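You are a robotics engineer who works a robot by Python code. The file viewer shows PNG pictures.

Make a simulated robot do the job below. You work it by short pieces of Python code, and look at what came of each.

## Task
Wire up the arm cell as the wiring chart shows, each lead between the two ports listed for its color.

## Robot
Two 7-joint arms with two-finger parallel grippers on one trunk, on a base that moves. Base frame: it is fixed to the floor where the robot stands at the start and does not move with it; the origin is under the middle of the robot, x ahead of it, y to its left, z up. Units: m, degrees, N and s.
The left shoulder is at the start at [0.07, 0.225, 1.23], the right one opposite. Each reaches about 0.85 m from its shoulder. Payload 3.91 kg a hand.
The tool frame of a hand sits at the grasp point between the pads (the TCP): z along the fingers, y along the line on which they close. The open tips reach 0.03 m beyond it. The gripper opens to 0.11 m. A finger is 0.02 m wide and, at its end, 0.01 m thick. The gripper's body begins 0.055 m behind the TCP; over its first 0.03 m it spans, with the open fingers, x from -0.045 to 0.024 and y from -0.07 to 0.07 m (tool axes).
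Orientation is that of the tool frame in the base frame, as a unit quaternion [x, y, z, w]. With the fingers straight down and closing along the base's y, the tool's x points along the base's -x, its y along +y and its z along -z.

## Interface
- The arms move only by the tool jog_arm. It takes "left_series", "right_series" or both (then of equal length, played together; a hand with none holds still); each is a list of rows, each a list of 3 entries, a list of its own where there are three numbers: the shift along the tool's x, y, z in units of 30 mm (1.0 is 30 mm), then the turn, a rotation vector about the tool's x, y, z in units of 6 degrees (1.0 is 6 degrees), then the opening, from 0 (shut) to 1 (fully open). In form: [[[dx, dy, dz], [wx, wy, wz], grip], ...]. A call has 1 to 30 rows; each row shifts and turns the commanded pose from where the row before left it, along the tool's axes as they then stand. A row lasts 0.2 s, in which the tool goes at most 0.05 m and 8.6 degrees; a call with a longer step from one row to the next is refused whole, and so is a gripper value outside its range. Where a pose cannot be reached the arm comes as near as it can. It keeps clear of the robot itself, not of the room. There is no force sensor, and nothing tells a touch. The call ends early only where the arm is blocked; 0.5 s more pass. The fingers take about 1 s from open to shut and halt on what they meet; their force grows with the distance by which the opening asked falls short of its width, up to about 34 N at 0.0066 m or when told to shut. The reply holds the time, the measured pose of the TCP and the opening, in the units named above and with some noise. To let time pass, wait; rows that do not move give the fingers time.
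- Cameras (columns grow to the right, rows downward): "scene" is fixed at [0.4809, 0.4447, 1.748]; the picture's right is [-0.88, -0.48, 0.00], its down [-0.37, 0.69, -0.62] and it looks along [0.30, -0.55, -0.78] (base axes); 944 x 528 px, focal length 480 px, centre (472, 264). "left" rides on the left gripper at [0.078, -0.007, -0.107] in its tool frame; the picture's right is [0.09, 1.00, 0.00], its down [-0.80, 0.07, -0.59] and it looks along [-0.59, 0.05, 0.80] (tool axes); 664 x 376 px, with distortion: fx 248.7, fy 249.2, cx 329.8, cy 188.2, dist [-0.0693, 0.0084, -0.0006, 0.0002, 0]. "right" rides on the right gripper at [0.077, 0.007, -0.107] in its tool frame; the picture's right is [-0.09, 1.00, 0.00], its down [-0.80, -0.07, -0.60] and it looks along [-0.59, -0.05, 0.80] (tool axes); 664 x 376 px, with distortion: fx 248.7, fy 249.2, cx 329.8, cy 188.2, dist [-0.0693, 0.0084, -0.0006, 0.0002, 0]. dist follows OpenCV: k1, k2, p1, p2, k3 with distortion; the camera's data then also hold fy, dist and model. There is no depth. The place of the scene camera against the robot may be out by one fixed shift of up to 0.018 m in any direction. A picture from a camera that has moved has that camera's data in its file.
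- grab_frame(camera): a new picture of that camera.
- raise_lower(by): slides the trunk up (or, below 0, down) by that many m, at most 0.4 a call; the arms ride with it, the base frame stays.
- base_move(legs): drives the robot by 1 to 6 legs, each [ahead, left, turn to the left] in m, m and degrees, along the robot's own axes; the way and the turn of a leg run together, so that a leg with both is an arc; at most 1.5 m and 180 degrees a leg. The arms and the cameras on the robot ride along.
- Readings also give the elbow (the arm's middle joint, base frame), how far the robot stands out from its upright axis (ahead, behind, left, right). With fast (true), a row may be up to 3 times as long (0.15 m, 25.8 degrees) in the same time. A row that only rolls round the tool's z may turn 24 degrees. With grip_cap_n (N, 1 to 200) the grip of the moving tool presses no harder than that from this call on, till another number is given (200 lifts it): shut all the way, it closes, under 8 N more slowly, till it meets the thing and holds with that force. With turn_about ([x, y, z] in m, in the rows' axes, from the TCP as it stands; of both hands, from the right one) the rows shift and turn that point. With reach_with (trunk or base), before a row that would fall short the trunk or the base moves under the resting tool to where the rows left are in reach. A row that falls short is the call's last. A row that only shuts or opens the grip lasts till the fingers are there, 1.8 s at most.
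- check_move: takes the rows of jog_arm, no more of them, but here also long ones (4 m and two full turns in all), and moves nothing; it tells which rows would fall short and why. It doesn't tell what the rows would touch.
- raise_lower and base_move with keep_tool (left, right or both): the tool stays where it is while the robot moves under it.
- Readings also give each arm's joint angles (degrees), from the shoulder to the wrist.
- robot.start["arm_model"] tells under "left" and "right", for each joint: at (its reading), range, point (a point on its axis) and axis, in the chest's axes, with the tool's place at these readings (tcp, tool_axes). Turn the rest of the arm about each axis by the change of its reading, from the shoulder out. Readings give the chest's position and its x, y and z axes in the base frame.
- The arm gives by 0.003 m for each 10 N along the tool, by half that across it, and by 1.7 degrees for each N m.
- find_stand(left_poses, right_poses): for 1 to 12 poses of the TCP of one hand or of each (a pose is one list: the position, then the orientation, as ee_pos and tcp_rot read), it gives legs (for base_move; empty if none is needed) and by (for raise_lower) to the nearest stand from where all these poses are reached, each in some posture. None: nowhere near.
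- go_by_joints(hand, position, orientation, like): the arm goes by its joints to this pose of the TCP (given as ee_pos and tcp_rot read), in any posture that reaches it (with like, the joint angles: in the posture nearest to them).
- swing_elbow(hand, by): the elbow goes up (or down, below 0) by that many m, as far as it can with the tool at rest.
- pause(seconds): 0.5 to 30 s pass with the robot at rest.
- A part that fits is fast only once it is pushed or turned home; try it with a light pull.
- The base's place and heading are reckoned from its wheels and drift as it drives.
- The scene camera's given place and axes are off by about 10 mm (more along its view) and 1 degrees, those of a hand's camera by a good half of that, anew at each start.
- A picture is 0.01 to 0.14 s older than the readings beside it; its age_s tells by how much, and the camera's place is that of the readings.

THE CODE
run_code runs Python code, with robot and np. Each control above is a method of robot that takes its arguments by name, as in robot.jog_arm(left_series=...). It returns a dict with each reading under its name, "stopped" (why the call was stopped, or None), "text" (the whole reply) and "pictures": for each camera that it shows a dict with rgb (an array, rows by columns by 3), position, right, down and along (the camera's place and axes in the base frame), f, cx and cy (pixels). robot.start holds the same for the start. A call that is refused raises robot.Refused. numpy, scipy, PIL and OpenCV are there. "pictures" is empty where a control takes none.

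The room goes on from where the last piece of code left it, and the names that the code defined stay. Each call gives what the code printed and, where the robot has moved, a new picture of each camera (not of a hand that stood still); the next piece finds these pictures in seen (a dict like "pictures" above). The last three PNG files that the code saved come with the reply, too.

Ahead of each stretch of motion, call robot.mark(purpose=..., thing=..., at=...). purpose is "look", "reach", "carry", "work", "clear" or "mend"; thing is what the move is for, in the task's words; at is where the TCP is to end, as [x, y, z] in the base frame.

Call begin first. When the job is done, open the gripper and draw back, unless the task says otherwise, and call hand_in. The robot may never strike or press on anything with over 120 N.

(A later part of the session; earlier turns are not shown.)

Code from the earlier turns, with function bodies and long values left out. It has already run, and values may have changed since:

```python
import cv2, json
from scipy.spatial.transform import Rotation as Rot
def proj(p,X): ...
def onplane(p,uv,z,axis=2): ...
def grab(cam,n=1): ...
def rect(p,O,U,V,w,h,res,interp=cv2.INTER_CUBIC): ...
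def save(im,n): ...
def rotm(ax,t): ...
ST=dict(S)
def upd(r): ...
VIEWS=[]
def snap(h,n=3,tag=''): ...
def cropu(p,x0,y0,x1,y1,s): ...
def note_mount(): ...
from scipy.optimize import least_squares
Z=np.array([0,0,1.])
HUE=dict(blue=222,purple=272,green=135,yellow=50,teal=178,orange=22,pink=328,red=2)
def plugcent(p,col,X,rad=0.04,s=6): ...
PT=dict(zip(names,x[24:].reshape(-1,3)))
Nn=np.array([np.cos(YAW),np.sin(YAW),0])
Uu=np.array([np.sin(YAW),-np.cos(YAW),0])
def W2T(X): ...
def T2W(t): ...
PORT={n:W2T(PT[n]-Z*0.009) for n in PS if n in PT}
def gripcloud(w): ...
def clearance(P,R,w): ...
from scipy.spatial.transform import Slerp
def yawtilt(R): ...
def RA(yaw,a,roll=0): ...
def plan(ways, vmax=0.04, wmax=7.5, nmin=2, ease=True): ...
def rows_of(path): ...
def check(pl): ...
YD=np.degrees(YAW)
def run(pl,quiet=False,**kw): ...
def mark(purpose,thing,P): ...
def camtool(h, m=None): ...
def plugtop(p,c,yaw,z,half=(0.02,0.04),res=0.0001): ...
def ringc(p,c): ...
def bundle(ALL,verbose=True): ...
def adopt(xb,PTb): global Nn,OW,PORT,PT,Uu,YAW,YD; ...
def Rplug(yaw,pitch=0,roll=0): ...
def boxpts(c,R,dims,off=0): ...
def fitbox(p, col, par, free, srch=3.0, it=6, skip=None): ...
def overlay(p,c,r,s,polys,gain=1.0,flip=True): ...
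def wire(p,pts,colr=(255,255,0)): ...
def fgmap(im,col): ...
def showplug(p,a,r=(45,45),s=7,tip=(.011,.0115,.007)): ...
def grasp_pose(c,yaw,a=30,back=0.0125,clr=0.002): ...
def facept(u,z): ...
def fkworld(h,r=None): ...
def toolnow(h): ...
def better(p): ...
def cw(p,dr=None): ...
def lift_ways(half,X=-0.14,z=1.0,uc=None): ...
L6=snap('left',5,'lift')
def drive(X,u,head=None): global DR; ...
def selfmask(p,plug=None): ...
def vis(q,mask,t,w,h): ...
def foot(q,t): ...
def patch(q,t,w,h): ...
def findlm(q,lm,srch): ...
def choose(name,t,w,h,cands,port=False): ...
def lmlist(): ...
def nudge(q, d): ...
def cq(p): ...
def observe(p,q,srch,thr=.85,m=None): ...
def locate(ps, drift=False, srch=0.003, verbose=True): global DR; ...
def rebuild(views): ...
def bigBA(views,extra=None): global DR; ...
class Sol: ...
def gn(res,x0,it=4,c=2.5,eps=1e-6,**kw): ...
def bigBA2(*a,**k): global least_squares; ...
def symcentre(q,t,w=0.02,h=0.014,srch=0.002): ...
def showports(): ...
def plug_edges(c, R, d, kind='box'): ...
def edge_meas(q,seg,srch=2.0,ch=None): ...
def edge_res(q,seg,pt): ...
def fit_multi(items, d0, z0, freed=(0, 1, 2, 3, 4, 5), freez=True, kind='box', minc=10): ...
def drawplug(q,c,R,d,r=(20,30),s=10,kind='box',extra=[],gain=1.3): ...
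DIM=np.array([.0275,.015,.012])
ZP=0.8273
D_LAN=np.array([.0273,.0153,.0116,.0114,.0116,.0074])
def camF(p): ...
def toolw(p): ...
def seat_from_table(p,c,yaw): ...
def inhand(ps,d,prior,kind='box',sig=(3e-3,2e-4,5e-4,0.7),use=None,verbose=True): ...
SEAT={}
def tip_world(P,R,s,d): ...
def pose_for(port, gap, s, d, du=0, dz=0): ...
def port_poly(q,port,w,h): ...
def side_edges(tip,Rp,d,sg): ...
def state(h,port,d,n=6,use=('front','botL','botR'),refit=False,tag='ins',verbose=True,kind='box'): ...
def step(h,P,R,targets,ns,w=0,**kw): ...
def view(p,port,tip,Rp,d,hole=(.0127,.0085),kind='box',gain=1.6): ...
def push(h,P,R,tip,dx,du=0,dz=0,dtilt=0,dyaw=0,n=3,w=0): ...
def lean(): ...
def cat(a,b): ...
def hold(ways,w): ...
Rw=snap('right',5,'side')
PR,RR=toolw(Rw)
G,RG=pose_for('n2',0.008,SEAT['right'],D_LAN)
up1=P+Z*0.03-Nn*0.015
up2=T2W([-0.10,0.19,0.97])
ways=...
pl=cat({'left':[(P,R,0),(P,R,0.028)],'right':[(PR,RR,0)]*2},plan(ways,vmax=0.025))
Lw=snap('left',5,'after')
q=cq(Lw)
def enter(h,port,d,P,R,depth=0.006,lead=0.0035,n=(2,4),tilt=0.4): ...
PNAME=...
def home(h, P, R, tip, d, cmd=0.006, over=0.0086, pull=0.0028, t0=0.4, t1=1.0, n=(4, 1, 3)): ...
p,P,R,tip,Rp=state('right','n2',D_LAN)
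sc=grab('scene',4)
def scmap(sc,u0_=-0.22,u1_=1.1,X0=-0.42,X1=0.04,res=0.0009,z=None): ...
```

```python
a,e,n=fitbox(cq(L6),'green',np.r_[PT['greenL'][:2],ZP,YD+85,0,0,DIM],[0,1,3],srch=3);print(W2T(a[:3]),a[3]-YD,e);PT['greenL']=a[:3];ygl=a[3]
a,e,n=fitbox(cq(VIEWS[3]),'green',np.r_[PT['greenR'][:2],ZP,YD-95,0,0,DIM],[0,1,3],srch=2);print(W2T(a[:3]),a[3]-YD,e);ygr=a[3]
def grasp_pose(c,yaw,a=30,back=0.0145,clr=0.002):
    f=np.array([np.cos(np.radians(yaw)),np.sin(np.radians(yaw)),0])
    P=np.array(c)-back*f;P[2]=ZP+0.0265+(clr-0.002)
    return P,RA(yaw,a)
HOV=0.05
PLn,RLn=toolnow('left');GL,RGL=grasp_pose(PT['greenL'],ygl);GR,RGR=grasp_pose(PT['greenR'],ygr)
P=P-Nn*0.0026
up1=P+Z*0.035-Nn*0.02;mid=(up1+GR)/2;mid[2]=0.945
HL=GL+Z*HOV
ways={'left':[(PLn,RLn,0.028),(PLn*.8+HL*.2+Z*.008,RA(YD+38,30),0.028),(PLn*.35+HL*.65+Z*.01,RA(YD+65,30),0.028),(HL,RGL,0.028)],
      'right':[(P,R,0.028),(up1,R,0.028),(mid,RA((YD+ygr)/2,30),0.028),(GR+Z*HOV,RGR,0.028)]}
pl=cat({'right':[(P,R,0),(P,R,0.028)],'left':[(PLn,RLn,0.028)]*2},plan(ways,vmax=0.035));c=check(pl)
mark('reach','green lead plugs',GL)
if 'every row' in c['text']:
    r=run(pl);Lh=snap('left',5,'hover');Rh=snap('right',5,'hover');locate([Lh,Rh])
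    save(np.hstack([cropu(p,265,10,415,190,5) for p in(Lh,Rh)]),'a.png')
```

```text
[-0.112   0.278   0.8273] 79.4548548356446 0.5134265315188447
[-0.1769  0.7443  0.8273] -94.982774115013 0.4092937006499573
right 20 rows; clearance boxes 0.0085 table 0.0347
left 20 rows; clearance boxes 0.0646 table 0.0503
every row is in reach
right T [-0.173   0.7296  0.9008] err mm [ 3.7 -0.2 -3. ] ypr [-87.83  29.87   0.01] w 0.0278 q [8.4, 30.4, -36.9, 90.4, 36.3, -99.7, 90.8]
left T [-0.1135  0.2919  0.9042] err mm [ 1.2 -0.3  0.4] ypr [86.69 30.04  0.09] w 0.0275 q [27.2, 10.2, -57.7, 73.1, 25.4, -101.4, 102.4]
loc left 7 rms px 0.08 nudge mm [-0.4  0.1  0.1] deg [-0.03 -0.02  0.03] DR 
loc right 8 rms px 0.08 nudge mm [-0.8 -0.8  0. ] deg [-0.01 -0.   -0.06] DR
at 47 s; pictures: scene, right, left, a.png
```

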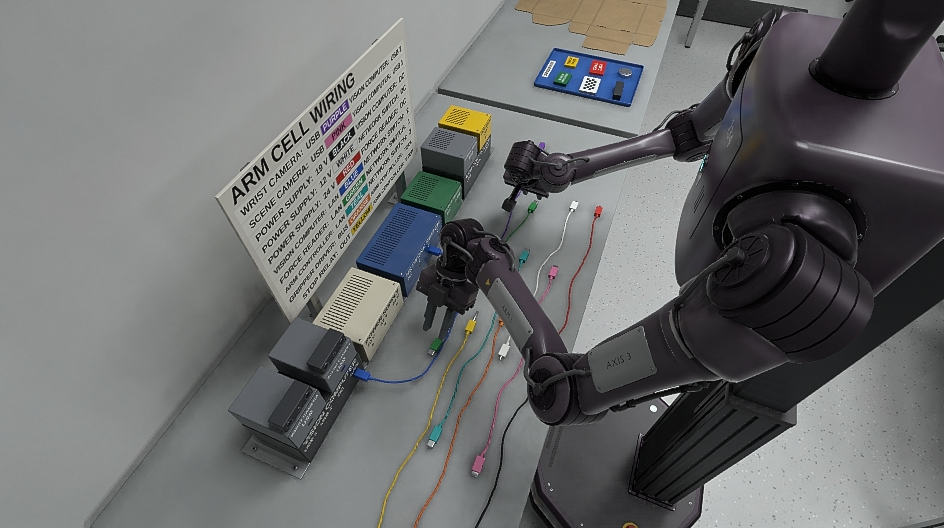

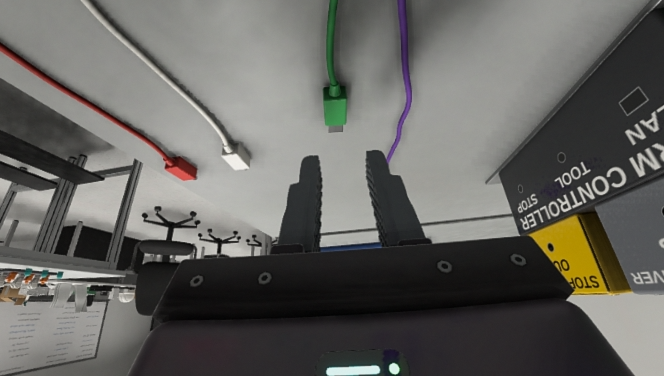

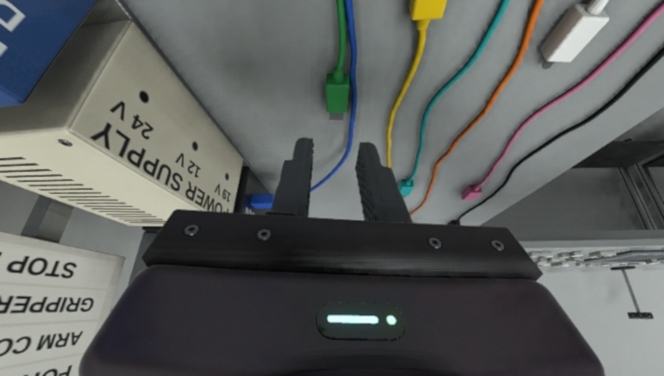

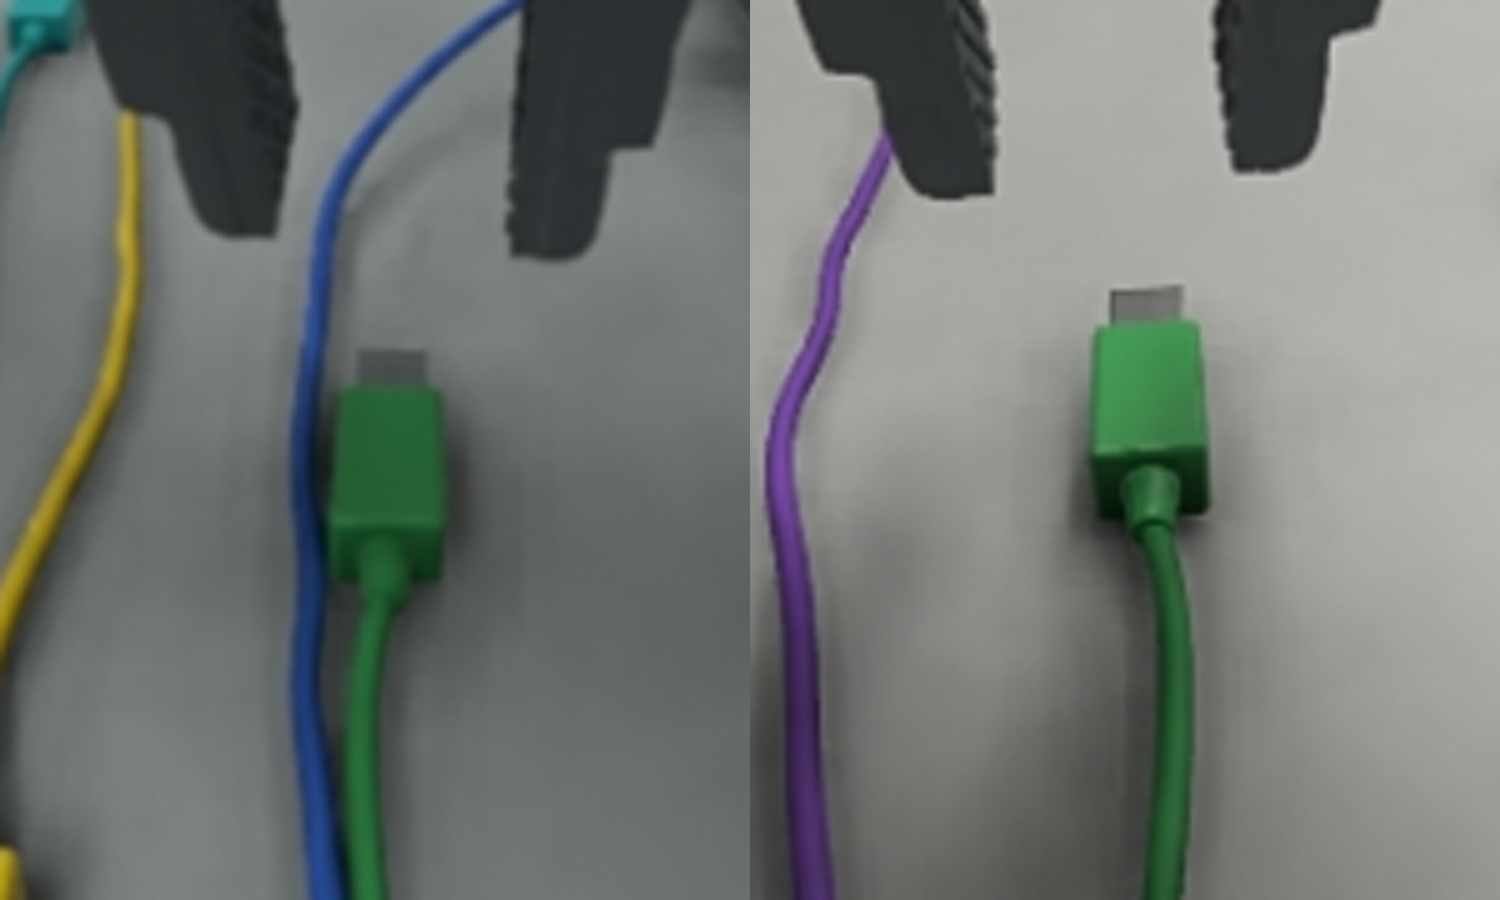

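```python
a,e,n=fitbox(cq(Lh),'green',np.r_[PT['greenL'][:2],ZP,ygl,0,0,DIM],[0,1,3],srch=3);PT['greenL']=a[:3];ygl=a[3];print(W2T(a[:3]),a[3]-YD,e)
a,e,n=fitbox(cq(Rh),'green',np.r_[PT['greenR'][:2],ZP,ygr,0,0,DIM],[0,1,3],srch=3);PT['greenR']=a[:3];ygr=a[3];print(W2T(a[:3]),a[3]-YD,e)
def hover_ways(nl,nr,yl,yr,w=0.026,arc=0.012,hov=HOV):
    ways={}
    for h,nm,yaw in(('left',nl,yl),('right',nr,yr)):
        P,R=toolnow(h);G,RG=grasp_pose(PT[nm],yaw);H=G+Z*hov
        ways[h]=[(P,R,ST[h+'_width']),((P+H)/2+Z*arc,RA((yawtilt(R)[0]+yaw)/2,30),w),(H,RG,w)]
    return ways
pl=plan(hover_ways('tealL','tealR',YD+88,YD-90,arc=0.004),vmax=0.035);c=check(pl)
mark('reach','teal lead plugs',grasp_pose(PT['tealL'],YD+90)[0])
def seeplug(p,nm,yaw,d=None,kind='box',show=True):
    q=cq(p);col=nm[:-1];X=np.r_[PT[nm][:2],ZP]
    if col in HUE:
        o=plugcent(q,col,X,rad=0.03);X=onplane(q,o[0],ZP)
    a,e,n=fitbox(q,col,np.r_[X,yaw,0,0,DIM],[0,1,3])
    x,sd,rs=fit_multi([([q],a[[0,1,3]])],D_LAN if d is None else d,ZP,freed=(),freez=False,kind=kind)
    c=np.r_[x[7:9],ZP];print(nm,'sil',W2T(a[:3]),round(a[3]-YD,1),round(e,2),'edges',W2T(c),round(x[9]-YD,1),'rms %.2f'%np.std([r[3] for r in rs]),len(rs))
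    return c,(x[9]+a[3])/2,drawplug(q,c,Rplug(x[9]),x[:6],(45,45),7,kind=kind,gain=1.2)
if 'every row' in c['text']:
    r=run(pl);Lh=snap('left',5,'hover');Rh=snap('right',5,'hover');locate([Lh,Rh])
    cl,yl,A=seeplug(Lh,'tealL',YD+88);cr,yr,B=seeplug(Rh,'tealR',YD-90);save(np.hstack([A,B]),'a.png')
```

```text
[-0.1114  0.2785  0.8273] 83.8726333130948 0.7351938025335362
[-0.1772  0.744   0.8273] -98.35536236152825 0.44108023987829564
left 7 rows; clearance boxes 0.0637 table 0.0503
right 7 rows; clearance boxes 0.0999 table 0.0473
every row is in reach
left T [-0.1915  0.1218  0.9041] err mm [-0.9  0.6  0.3] ypr [95.37 29.97 -0.19] w 0.0268 q [7.2, 32.8, -43.1, 96.5, 33.4, -99.9, 95.0]
right T [-0.2132  0.5598  0.9047] err mm [-1.7 -1.5  0.9] ypr [-82.65  29.92  -0.15] w 0.0257 q [19.3, 23.2, -64.1, 92.5, 34.3, -110.3, 111.0]
loc left 11 rms px 0.11 nudge mm [-0.8 -0.5 -0.5] deg [-0.1  -0.08  0.04] DR 
loc right 8 rms px 0.11 nudge mm [-0.6 -1.4 -0.2] deg [-0.01 -0.   -0.05] DR 
tealL sil [-0.1891  0.107   0.8273] 87.4 0.46 edges [-0.189   0.1068  0.8273] 87.7 rms 0.31 10
tealR sil [-0.2091  0.5768  0.8273] -93.2 0.35 edges [-0.2089  0.5769  0.8273] -91.6 rms 0.19 10
at 49 s; pictures: scene, right, left, a.png
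```

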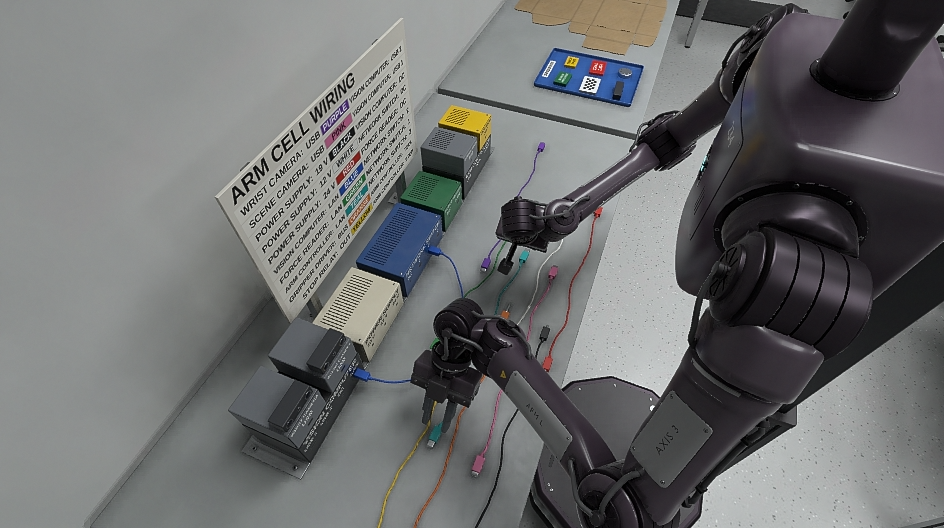

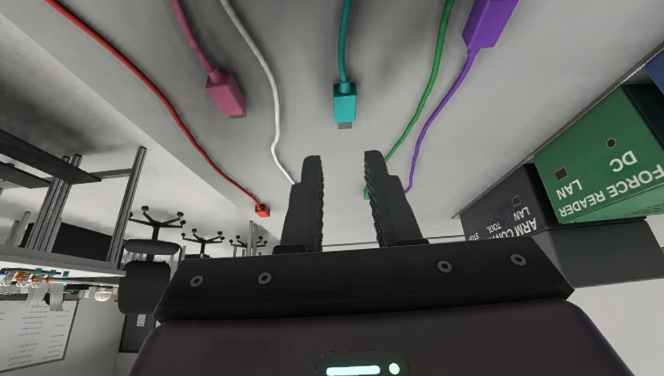

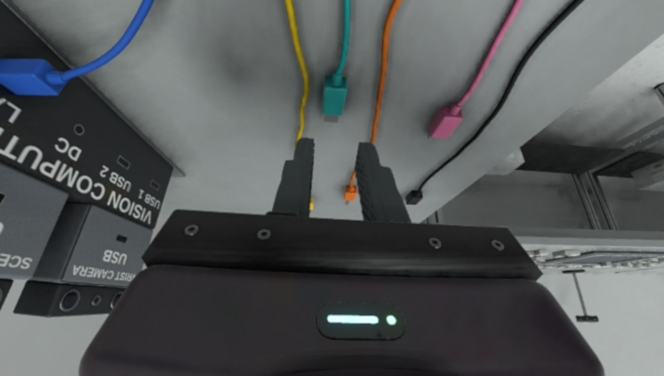

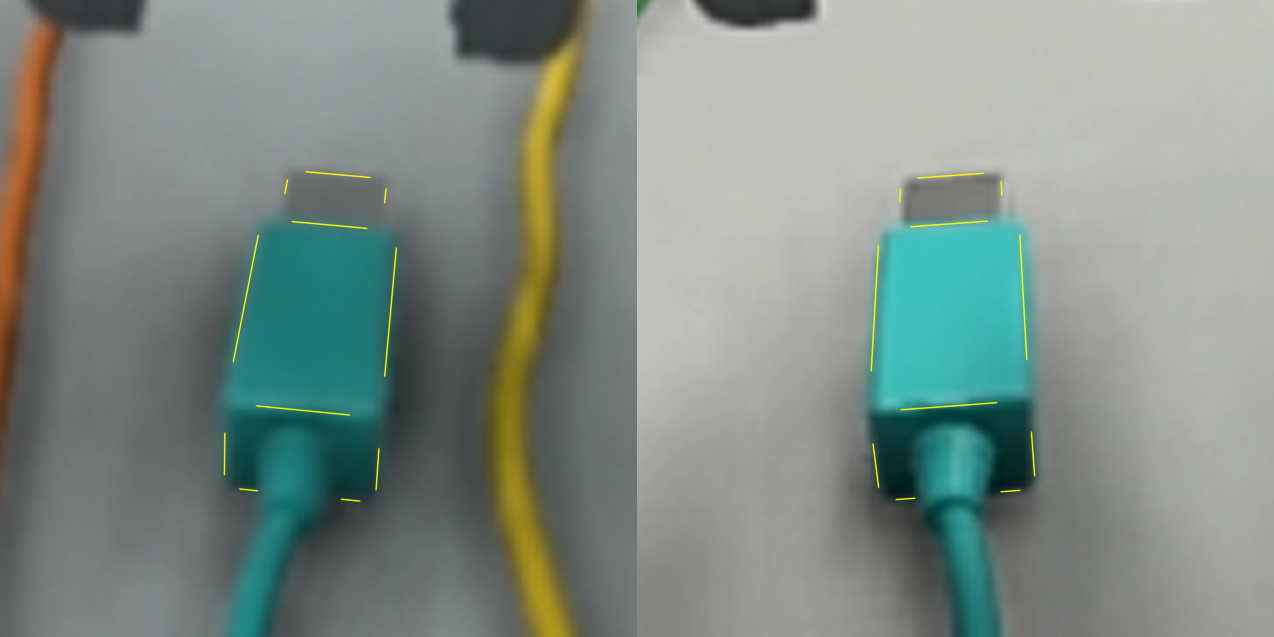

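```python
HOLD={}
def pick(items,w=0.022,dz=0.0,back=0.0145,close=True):
    # items: hand -> (picture, centre, yaw)
    ways={}
    for h,(p,c,yaw) in items.items():
        P,R=toolw(p);G,RG=grasp_pose(c,yaw,back=back);G=G+Z*dz
        ways[h]=[(P,R,ST[h+'_width']),(G+Z*0.018,RG,w),(G,RG,w)];HOLD[h]=(c,yaw)
    pl=plan(ways,vmax=0.016)
    pl={h:v+[v[-1]]+([(v[-1][0],v[-1][1],0)] if close else []) for h,v in pl.items()}
    return run(pl)
def seats(d,kind='box',hands=('left','right')):
    ps=[snap(h,6,'grip') for h in hands];locate(ps);T=[]
    for p in ps:
        h=p['hand'];c,yaw=HOLD[h];s0=seat_from_table(p,c,yaw);print(h,'from table',(s0[:3]*1000).round(2),round(s0[3],2))
        SEAT[h]=inhand([p],d,s0,kind=kind,sig=(2e-3,2e-4,4e-4,0.4));S0[h]=SEAT[h].copy();GRIP[h]=p
        T.append(drawplug(camF(p),SEAT[h][:3],Rplug(0,SEAT[h][3]),d,(30,34),9,kind=kind))
    save(np.hstack(T),'a.png');return ps
S0={};GRIP={}
r=pick({'left':(Lh,cl,yl),'right':(Rh,cr,yr)})
Lg,Rg=seats(D_LAN)
```

```text
left T [-0.1888  0.1206  0.8544] err mm [ 0.8 -0.6  0.6] ypr [94.45 29.83 -0.01] w 0.0149 q [6.1, 27.7, -41.9, 87.0, 32.8, -91.8, 94.0]
right T [-0.2077  0.5619  0.8545] err mm [ 0.5 -0.5  0.7] ypr [-85.01  29.94   0.04] w 0.0148 q [16.7, 18.0, -61.1, 81.5, 35.3, -102.4, 110.4]
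loc left 7 rms px 0.11 nudge mm [-0.5 -0.4  0.1] deg [-0.01 -0.03  0.06] DR 
loc right 3 rms px 0.12 nudge mm [-0.8 -0.8  0.2] deg [ 0.   -0.02 -0.11] DR 
left from table [ 14.26   0.15 -27.08] 0.18
seat mm [ 14.18  -0.59 -27.1 ] pitch 0.44 [('front', 0.21), ('rear', 0.46), ('botL', 0.06), ('botR', -0.13), ('tip', -0.1), ('tipL', -0.03), ('tipR', -0.88)]
right from table [ 14.31   0.53 -27.38] 0.06
seat mm [ 14.93   0.12 -27.34] pitch 0.02 [('front', -0.4), ('rear', -0.07), ('botL', 0.36), ('botR', -0.14), ('tip', 0.05), ('tipL', -0.12), ('tipR', 0.67)]
at 52 s; pictures: scene, right, left, a.png
```

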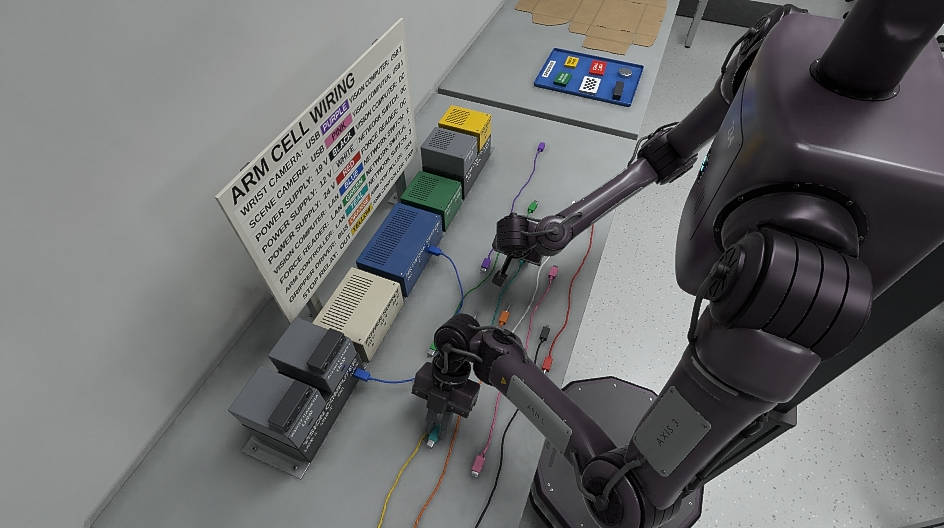

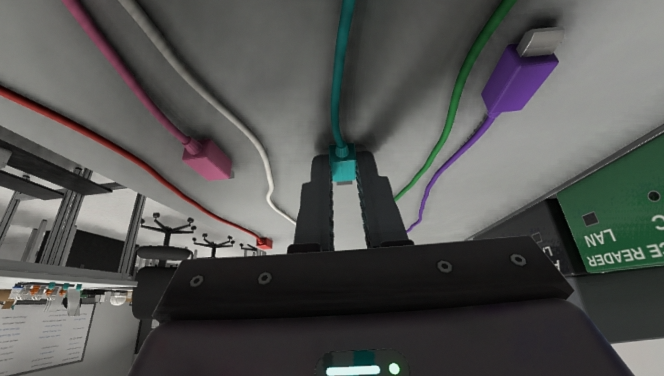

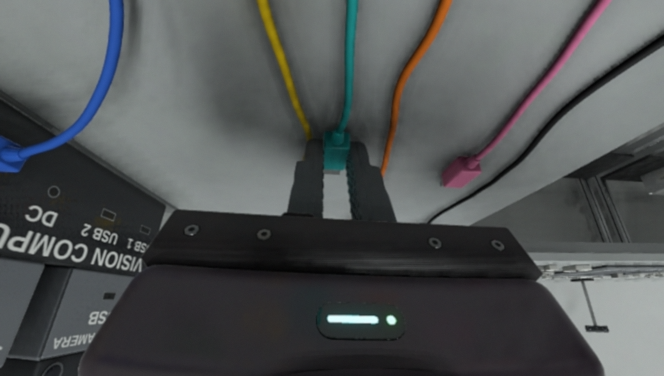

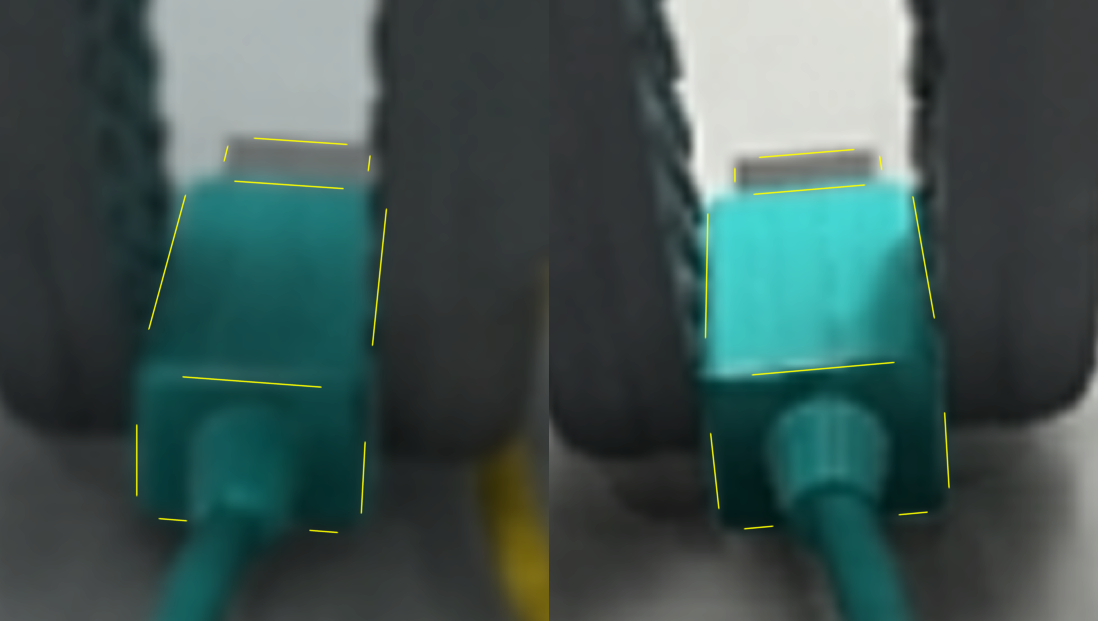

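```python
YOFF={'left':-0.00045,'right':0.00015}
def inhand(ps,d,prior,kind='box',sig=(3e-3,1e-4,4e-4,0.6),use=None,verbose=True):
    x=np.array(prior,float);x[1]=YOFF[ps[0]['hand']];pr=x.copy();sig=np.array(sig);qs=[camF(p) for p in ps]
    W_={'rear':.6,'botL':.35,'botR':.35,'tip':.15,'front':.3,'tipL':.4,'tipR':.4}
    for sr in(2.5,2.0,1.3):
        E=plug_edges(x[:3],Rplug(0,x[3]),d,kind);M=[]
        for q in qs:
            for k,seg in E.items():
                if k in W_ and (use is None or k in use):
                    m=edge_meas(q,seg,sr)
                    if m and m[1]>8:M.append((q,k,m[0]))
        def res(z):
            y=pr+z*sig;E=plug_edges(y[:3],Rplug(0,y[3]),d,kind);return np.r_[[edge_res(q,E[k],pt)/W_[k] for q,k,pt in M],z]
        so=least_squares(res,(x-pr)/sig,loss='soft_l1');x=pr+so.x*sig
    if verbose:print('seat mm',(x[:3]*1000).round(2),'pitch %.2f'%x[3],[(k,round(float(r*W_[k]),2)) for (q,k,pt),r in zip(M,so.fun)])
    return x
for h in SEAT: SEAT[h][1]=YOFF[h]
pl=plan(lift_ways(0.15,X=-0.14,z=1.0,uc=0.385),vmax=0.028);c=check(pl)
mark('carry','teal lead',T2W(PORT['n3']+[-0.028,0,0.027]))
if 'every row' in c['text']:
    r=run(pl);drive(-0.61,0.64)
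    La=snap('left',5,'arr');Ra=snap('right',5,'arr');locate([La,Ra],drift=True,srch=0.01)
    for p in(La,Ra):inhand([p],D_LAN,S0[p['hand']])
```

```text
left 18 rows; clearance boxes 0.1080 table 0.0009
right 18 rows; clearance boxes 0.1359 table 0.0011
every row is in reach
left T [-0.1388  0.2368  0.9987] err mm [ 1.2  1.8 -1.3] ypr [ 7.46 29.66  0.34] w 0.015 q [-8.0, 17.4, -14.0, 117.7, -17.7, -76.3, 39.2]
right T [-0.1397  0.5358  1.0003] err mm [0.3 0.8 0.3] ypr [ 6.84 30.38  0.13] w 0.0148 q [-2.8, 21.5, -26.7, 116.7, -6.8, -77.6, 40.7]
base None [0.3353, -0.3677, 6.2] [-0.6132  0.6431  0.    ]
loc left 60 rms px 0.06 nudge mm [ 0.4  0.4 -0.2] deg [-0.01  0.01 -0.02] DR [-0.0031  0.0017  0.0054]
loc right 24 rms px 0.06 nudge mm [-0.4 -0.4 -0.3] deg [-0.03  0.01  0.06] DR [-0.0031  0.0017  0.0054]
seat mm [ 14.36  -0.46 -27.08] pitch 0.95 [('front', 0.22), ('rear', 0.74), ('botL', -0.45), ('botR', 0.15), ('tip', -0.06), ('tipL', 0.18), ('tipR', -0.33)]
seat mm [ 13.92   0.12 -27.23] pitch 1.11 [('front', -0.13), ('rear', 0.21), ('botL', 0.27), ('botR', -0.07), ('tip', -0.03), ('tipL', -0.23), ('tipR', -0.09)]
at 58 s; pictures: scene, right, left
```

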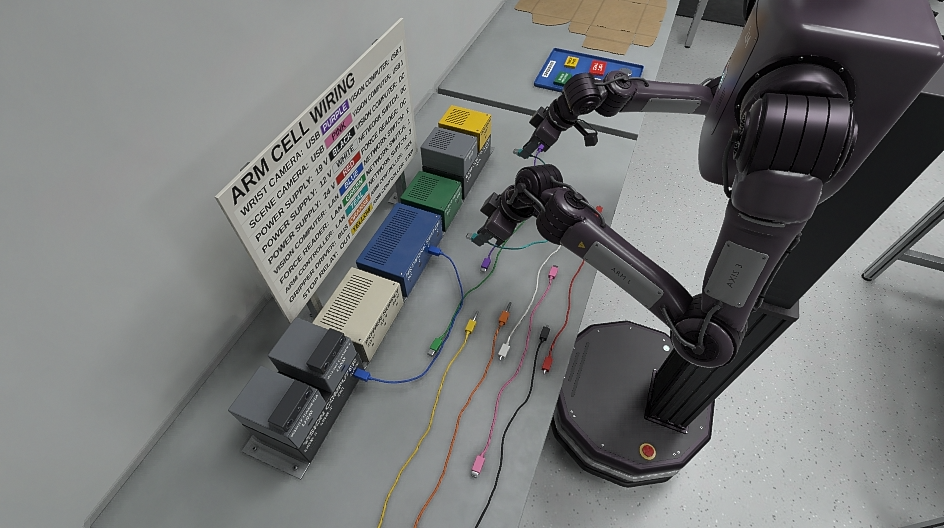

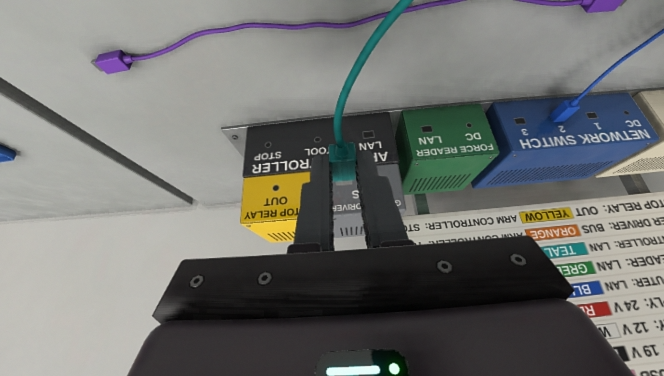

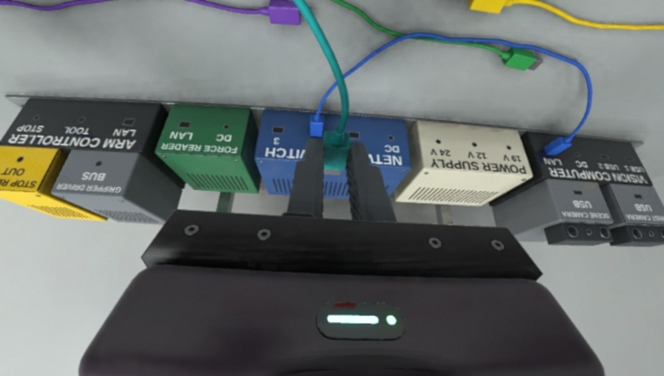

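```python
def approach_ways(items,d,gap=0.009):
    ways={}
    for h,(p,port) in items.items():
        P,R=toolw(p);G,RG=pose_for(port,gap,SEAT[h],d);t0=W2T(P);t1=W2T(G)
        m=np.array([t1[0]-0.03,t1[1]*.9+t0[1]*.1,t1[2]+0.025]);ways[h]=[(P,R,0),(T2W(m),RG,0),(G,RG,0)]
    return ways
HOLE={'lan':(.0127,.0085),'usb':(.013,.0055),'dc':(.0063,.0063),'jack':(.0073,.0073)}
def precheck(items,d,hole,kind='box',use=('front','botL','botR','tip')):
    out={};T=[]
    for h,port in items.items():
        p=snap(h,6,'pre');locate([p])
        SEAT[h]=inhand([p],d,S0[h],use=use,kind=kind,sig=(7e-4,1e-4,3e-4,0.7))
        P,R=toolw(p);tip,Rp=tip_world(P,R,SEAT[h],d)
        print(h,port,'tip-port mm',((W2T(tip)-PORT[port])*1000).round(2),'yaw,tilt,roll',(np.array(yawtilt(R))-[YD,30,0]).round(2))
        out[h]=(p,P,R,tip,Rp);T.append(view(p,port,tip,Rp,d,HOLE[hole],kind))
    save(np.hstack(T),'a.png');print('lean',lean());return out
pl=plan(approach_ways({'left':(La,'n3'),'right':(Ra,'alan')},D_LAN),vmax=0.028);c=check(pl)
JOB={'left':'n3','right':'alan'}
if 'every row' in c['text']:
    r=run(pl);cur=precheck(JOB,D_LAN,'lan')
```

```text
left 8 rows; clearance boxes 0.0245 table 0.0351
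right 8 rows; clearance boxes 0.0253 table 0.0352
every row is in reach
left T [-0.0472  0.5361  0.8869] err mm [ 0.8 -0.8 -1.7] ypr [ 6.98 29.7  -0.1 ] w 0.0149 q [14.6, 14.2, -34.9, 80.4, -4.8, -59.7, 41.7]
right T [-0.0486  0.7351  0.8871] err mm [ 0.4 -0.4 -1.6] ypr [ 7.08 30.25  0.08] w 0.0148 q [15.4, 13.0, -37.0, 79.5, -2.3, -59.7, 40.7]
loc left 18 rms px 0.08 nudge mm [-0.2 -0.   0.6] deg [ 0.01 -0.05  0.06] DR 
seat mm [ 14.58  -0.45 -26.95] pitch 0.87 [('front', 0.03), ('botL', -0.14), ('botR', 0.15), ('tip', -0.04)]
left n3 tip-port mm [-7.86 -0.83 -0.53] yaw,tilt,roll [-0.13 -0.25 -0.1 ]
loc right 10 rms px 0.13 nudge mm [ 0.  -0.1  0.2] deg [-0.02  0.    0.02] DR 
seat mm [ 14.58   0.15 -27.34] pitch 1.04 [('front', -0.34), ('botL', 0.62), ('botR', -0.02), ('tip', -0.0)]
right alan tip-port mm [-8.86 -0.34 -0.78] yaw,tilt,roll [-0.07  0.25  0.06]
lean 3.7
at 61 s; pictures: scene, right, left, a.png
```

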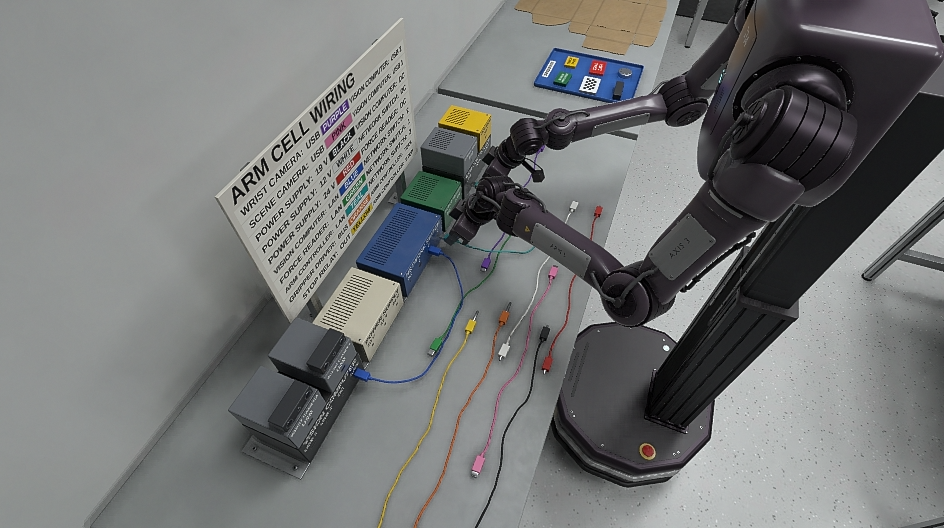

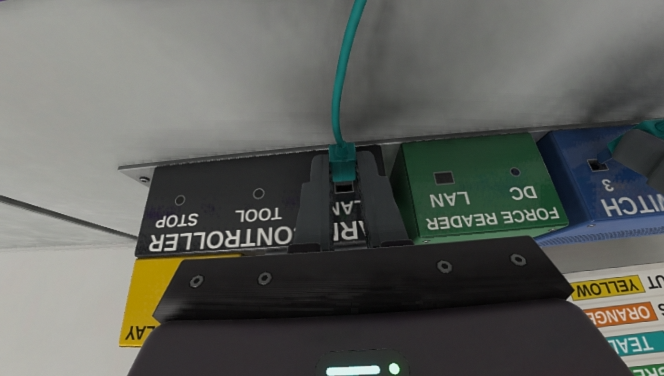

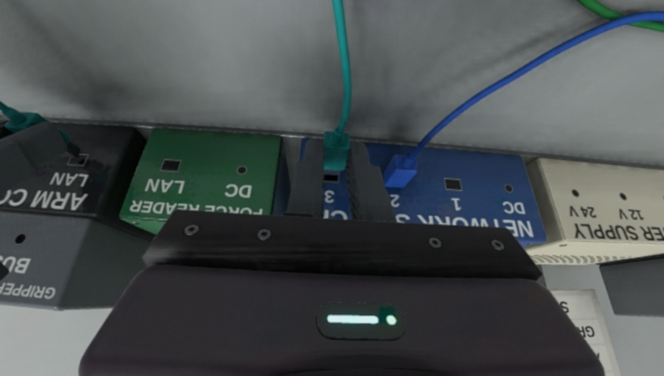

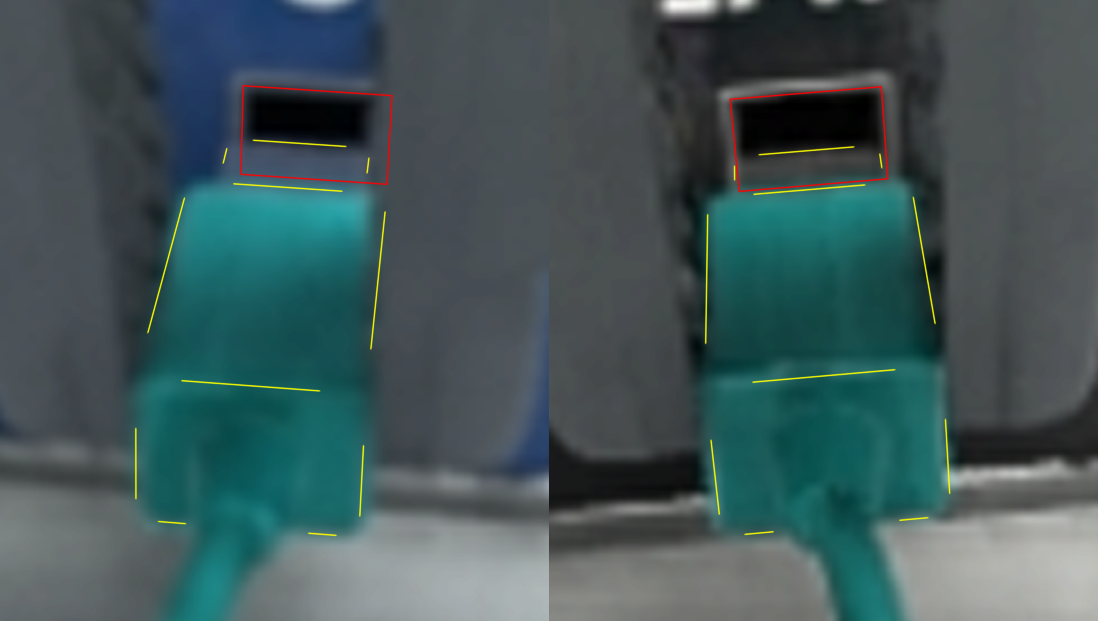

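```python
def lerp_path(P,R,targets,ns,w=0):
    path=[(P,R,w)]
    for (G,RG),n in zip(targets,ns):
        A,RA_,_=path[-1];sl=Slerp([0,1],Rot.from_matrix([RA_,RG]))
        path+=[(A+(G-A)*k/n,sl(k/n).as_matrix(),w) for k in range(1,n+1)]
    return path
def jog(paths):
    r=upd(robot.jog_arm(**{h+'_series':rows_of(p) for h,p in paths.items()}));note_mount()
    if r['stopped']:print('STOPPED',r['stopped'])
    return r
CD={}
def enter2(job,cur,d,depth=0.005,lead=0.0035,n=(2,4),tilt=0.2,off={}):
    paths={}
    for h,port in job.items():
        p,P,R,tip,Rp=cur[h];du,dz=off.get(h,(0,0))
        G,RG=pose_for(port,-depth,SEAT[h],d,du,dz);tp=T2W(PORT[port]+[depth,0,0]);Rr=rotm(Uu,np.radians(tilt))
        paths[h]=lerp_path(P,R,[pose_for(port,lead,SEAT[h],d,du,dz),(tp+Rr@(G-tp),Rr@RG)],n);CD[h]=(depth,tilt)
    mark('work','plug into '+' and '.join(PNAME[k] for k in job.values()),pose_for(port,-d[3],SEAT[h],d)[0])
    return jog(paths)
def check2(job,d,hole,kind='box',use=('front','botL','botR')):
    out={};T=[]
    for h,port in job.items():
        p=snap(h,6,'ins');locate([p],verbose=False)
        s=inhand([p],d,SEAT[h],use=use,kind=kind,sig=(1.5e-3,1e-4,4e-4,0.7),verbose=False)
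        P,R=toolw(p);tip,Rp=tip_world(P,R,SEAT[h],d)
        print(h,port,'tip-port mm',((W2T(tip)-PORT[port])*1000).round(2),'cmd %.1f'%(CD[h][0]*1000),'yaw,tilt,roll',(np.array(yawtilt(R))-[YD,30,0]).round(2),'seat change mm',((s-SEAT[h])[[0,2]]*1000).round(2),'pitch %.1f'%(s-SEAT[h])[3],'lm',len(p['ob']))
        out[h]=(p,P,R,tip,Rp);T.append(view(p,port,tip,Rp,d,HOLE[hole],kind))
    save(np.hstack(T),'a.png');print('lean',lean(),'t',ST['clock']);return out
def home2(job,cur,d,over=None,pull=None,t1=1.0,n=(4,1,3),stop=None):
    two=len(job)==2;over=over or(0.0115 if two else 0.0086);pull=pull or(0.0034 if two else 0.0028);stop=stop or d[3];paths={}
    for h in job:
        p,P,R,tip,Rp=cur[h];cmd,t0=CD[h]
        def at(depth,tilt):
            Rr=rotm(Uu,np.radians(tilt-t0));return tip+Rr@(P-tip)+Nn*(depth-cmd),Rr@R
        a=at(stop+over,t1);b=at(stop-pull,-0.1);paths[h]=lerp_path(P,R,[a,a,b],n);CD[h]=(stop-pull,-0.1)
    return jog(paths)
r=enter2(JOB,cur,D_LAN);cur=check2(JOB,D_LAN,'lan')
```

```text
left n3 tip-port mm [1.73 0.04 0.67] cmd 5.0 yaw,tilt,roll [-0.14 -1.23  0.22] seat change mm [0.08 0.04] pitch 0.1 lm 15
right alan tip-port mm [1.31 0.14 0.92] cmd 5.0 yaw,tilt,roll [-0.06 -1.62 -0.06] seat change mm [-0.36  0.11] pitch 0.6 lm 13
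lean 2.7 t 62.0
at 62 s; pictures: scene, right, left, a.png
```

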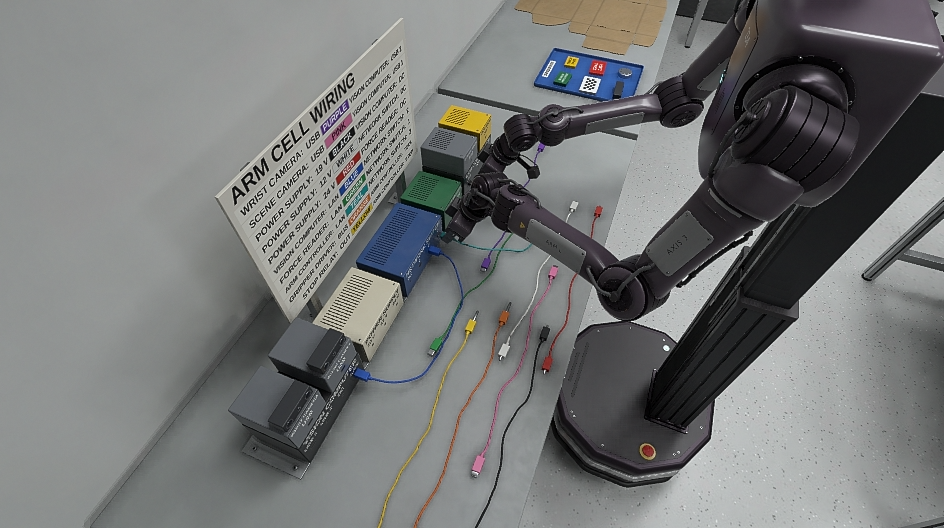

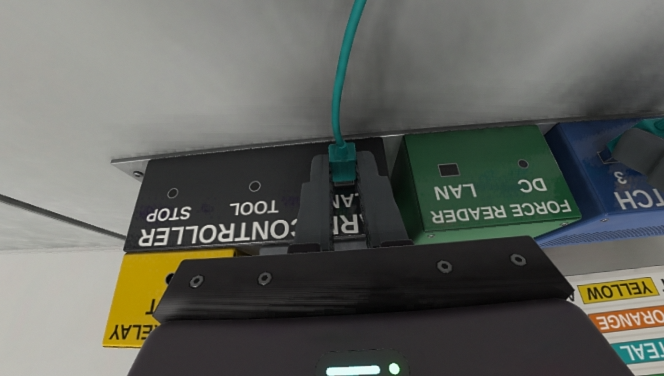

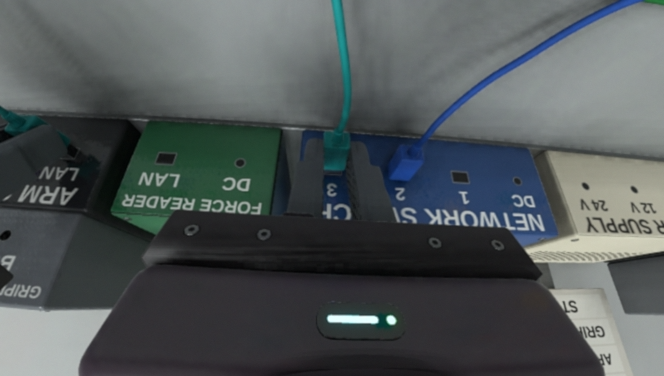

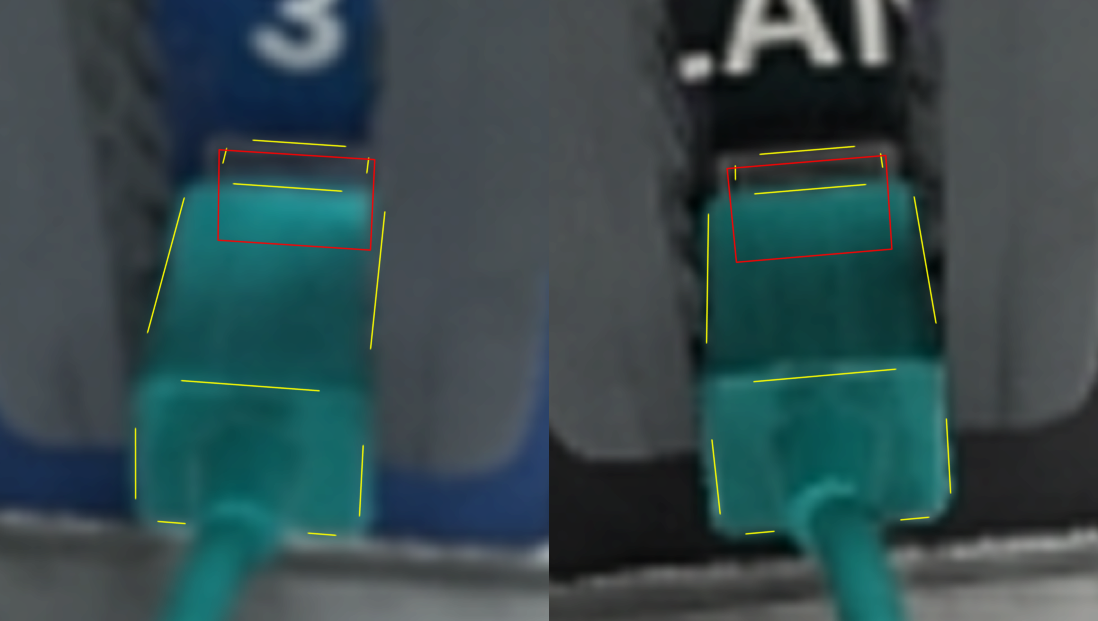

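```python
def nudge2(cur,moves,n=3):
    paths={}
    for h,(dx,du,dz,dt) in moves.items():
        p,P,R,tip,Rp=cur[h];Rr=rotm(Uu,np.radians(dt));paths[h]=lerp_path(P,R,[(tip+Rr@(P-tip)+Nn*dx+Uu*du+Z*dz,Rr@R)],[n]);CD[h]=(CD[h][0]+dx,CD[h][1]+dt)
    return jog(paths)
r=nudge2(cur,{'left':(0.005,0,-0.0013,1.0),'right':(0.005,0,-0.0015,1.3)});cur=check2(JOB,D_LAN,'lan')
```

```text
left n3 tip-port mm [4.9  0.18 0.66] cmd 10.0 yaw,tilt,roll [ 0.19 -0.03  0.43] seat change mm [-0.72  0.09] pitch 0.7 lm 15
right alan tip-port mm [5.5  0.12 0.78] cmd 10.0 yaw,tilt,roll [ 0.12  0.01 -0.34] seat change mm [-0.42  0.03] pitch 0.3 lm 14
lean 0.8 t 62.8
at 63 s; pictures: scene, right, a.png
```

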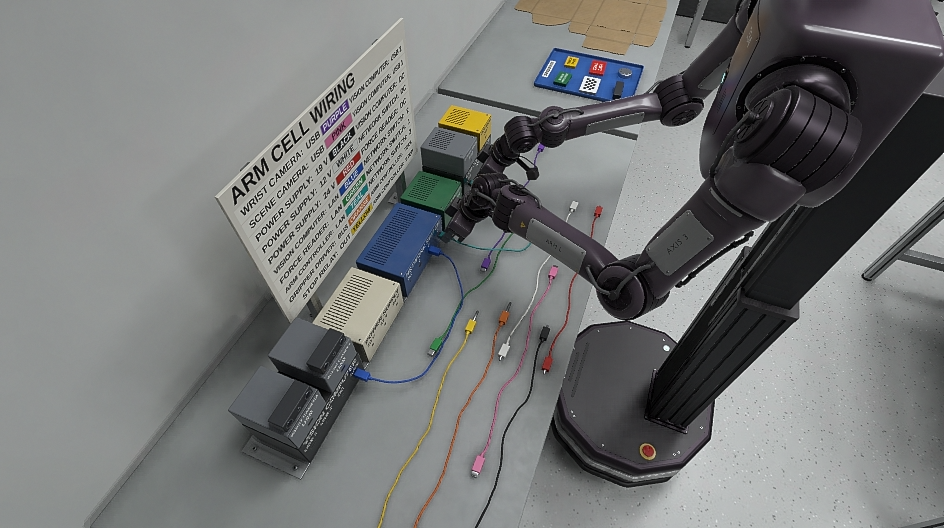

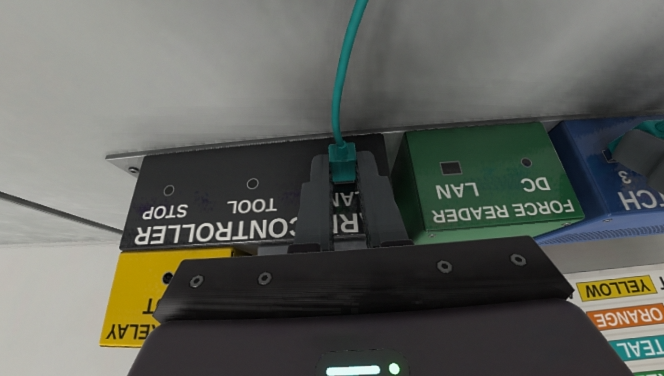

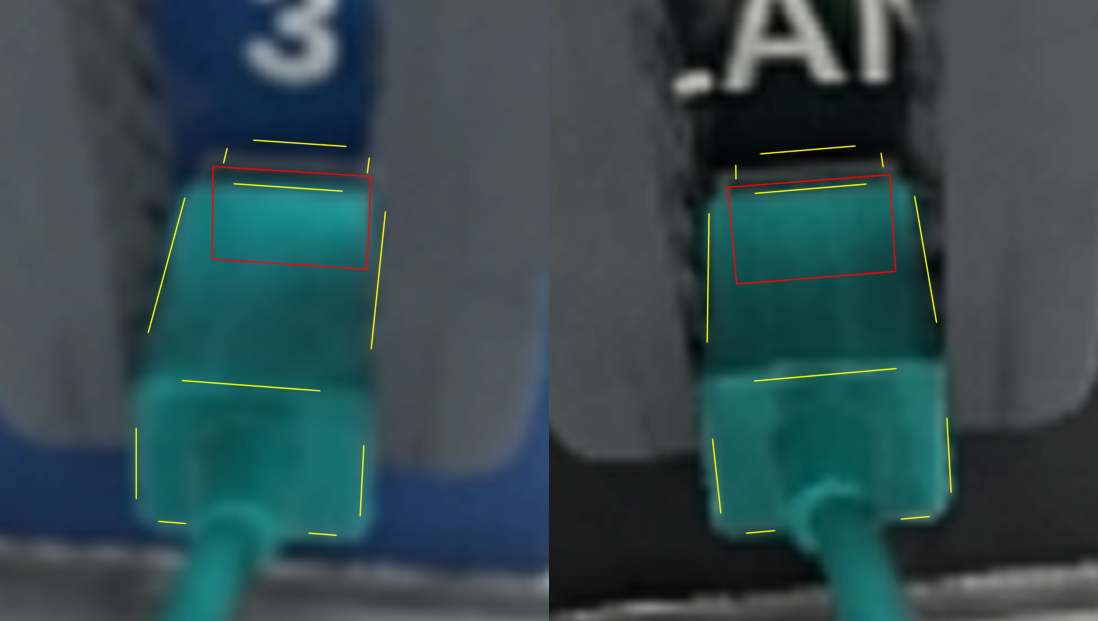

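```python
CZ={'left':-0.0013,'right':-0.0015}
def home2(job,cur,d,over=None,pull=None,t1=1.0,n=(4,1,3),stop=None,tb=0.0):
    two=len(job)==2;over=over or(0.0115 if two else 0.0086);pull=pull or(0.0034 if two else 0.0028);stop=stop or d[3];paths={}
    for h in job:
        p,P,R,tip,Rp=cur[h];cmd,t0=CD[h];b0=tb[h] if isinstance(tb,dict) else tb
        def at(depth,tilt,z):
            Rr=rotm(Uu,np.radians(tilt-t0));return tip+Rr@(P-tip)+Nn*(depth-cmd)+Z*(z-CZ[h]),Rr@R
        a=at(stop+over,t1+b0,-0.25*over);b=at(stop-pull,-0.1+b0,0.15*pull);paths[h]=lerp_path(P,R,[a,a,b],n);CD[h]=(stop-pull,-0.1+b0);CZ[h]=0.15*pull
    return jog(paths)
r=home2(JOB,cur,D_LAN,tb={'left':0.8,'right':1.0});cur=check2(JOB,D_LAN,'lan')
```

```text
left n3 tip-port mm [10.77  0.18  0.69] cmd 8.0 yaw,tilt,roll [ 0.2  -0.32  0.28] seat change mm [-0.7   0.09] pitch 0.7 lm 14
right alan tip-port mm [10.91 -0.17  0.8 ] cmd 8.0 yaw,tilt,roll [ 0.19 -0.16 -0.31] seat change mm [-0.37  0.1 ] pitch 0.5 lm 14
lean 5.9 t 64.7
at 65 s; pictures: scene, right, left, a.png
```

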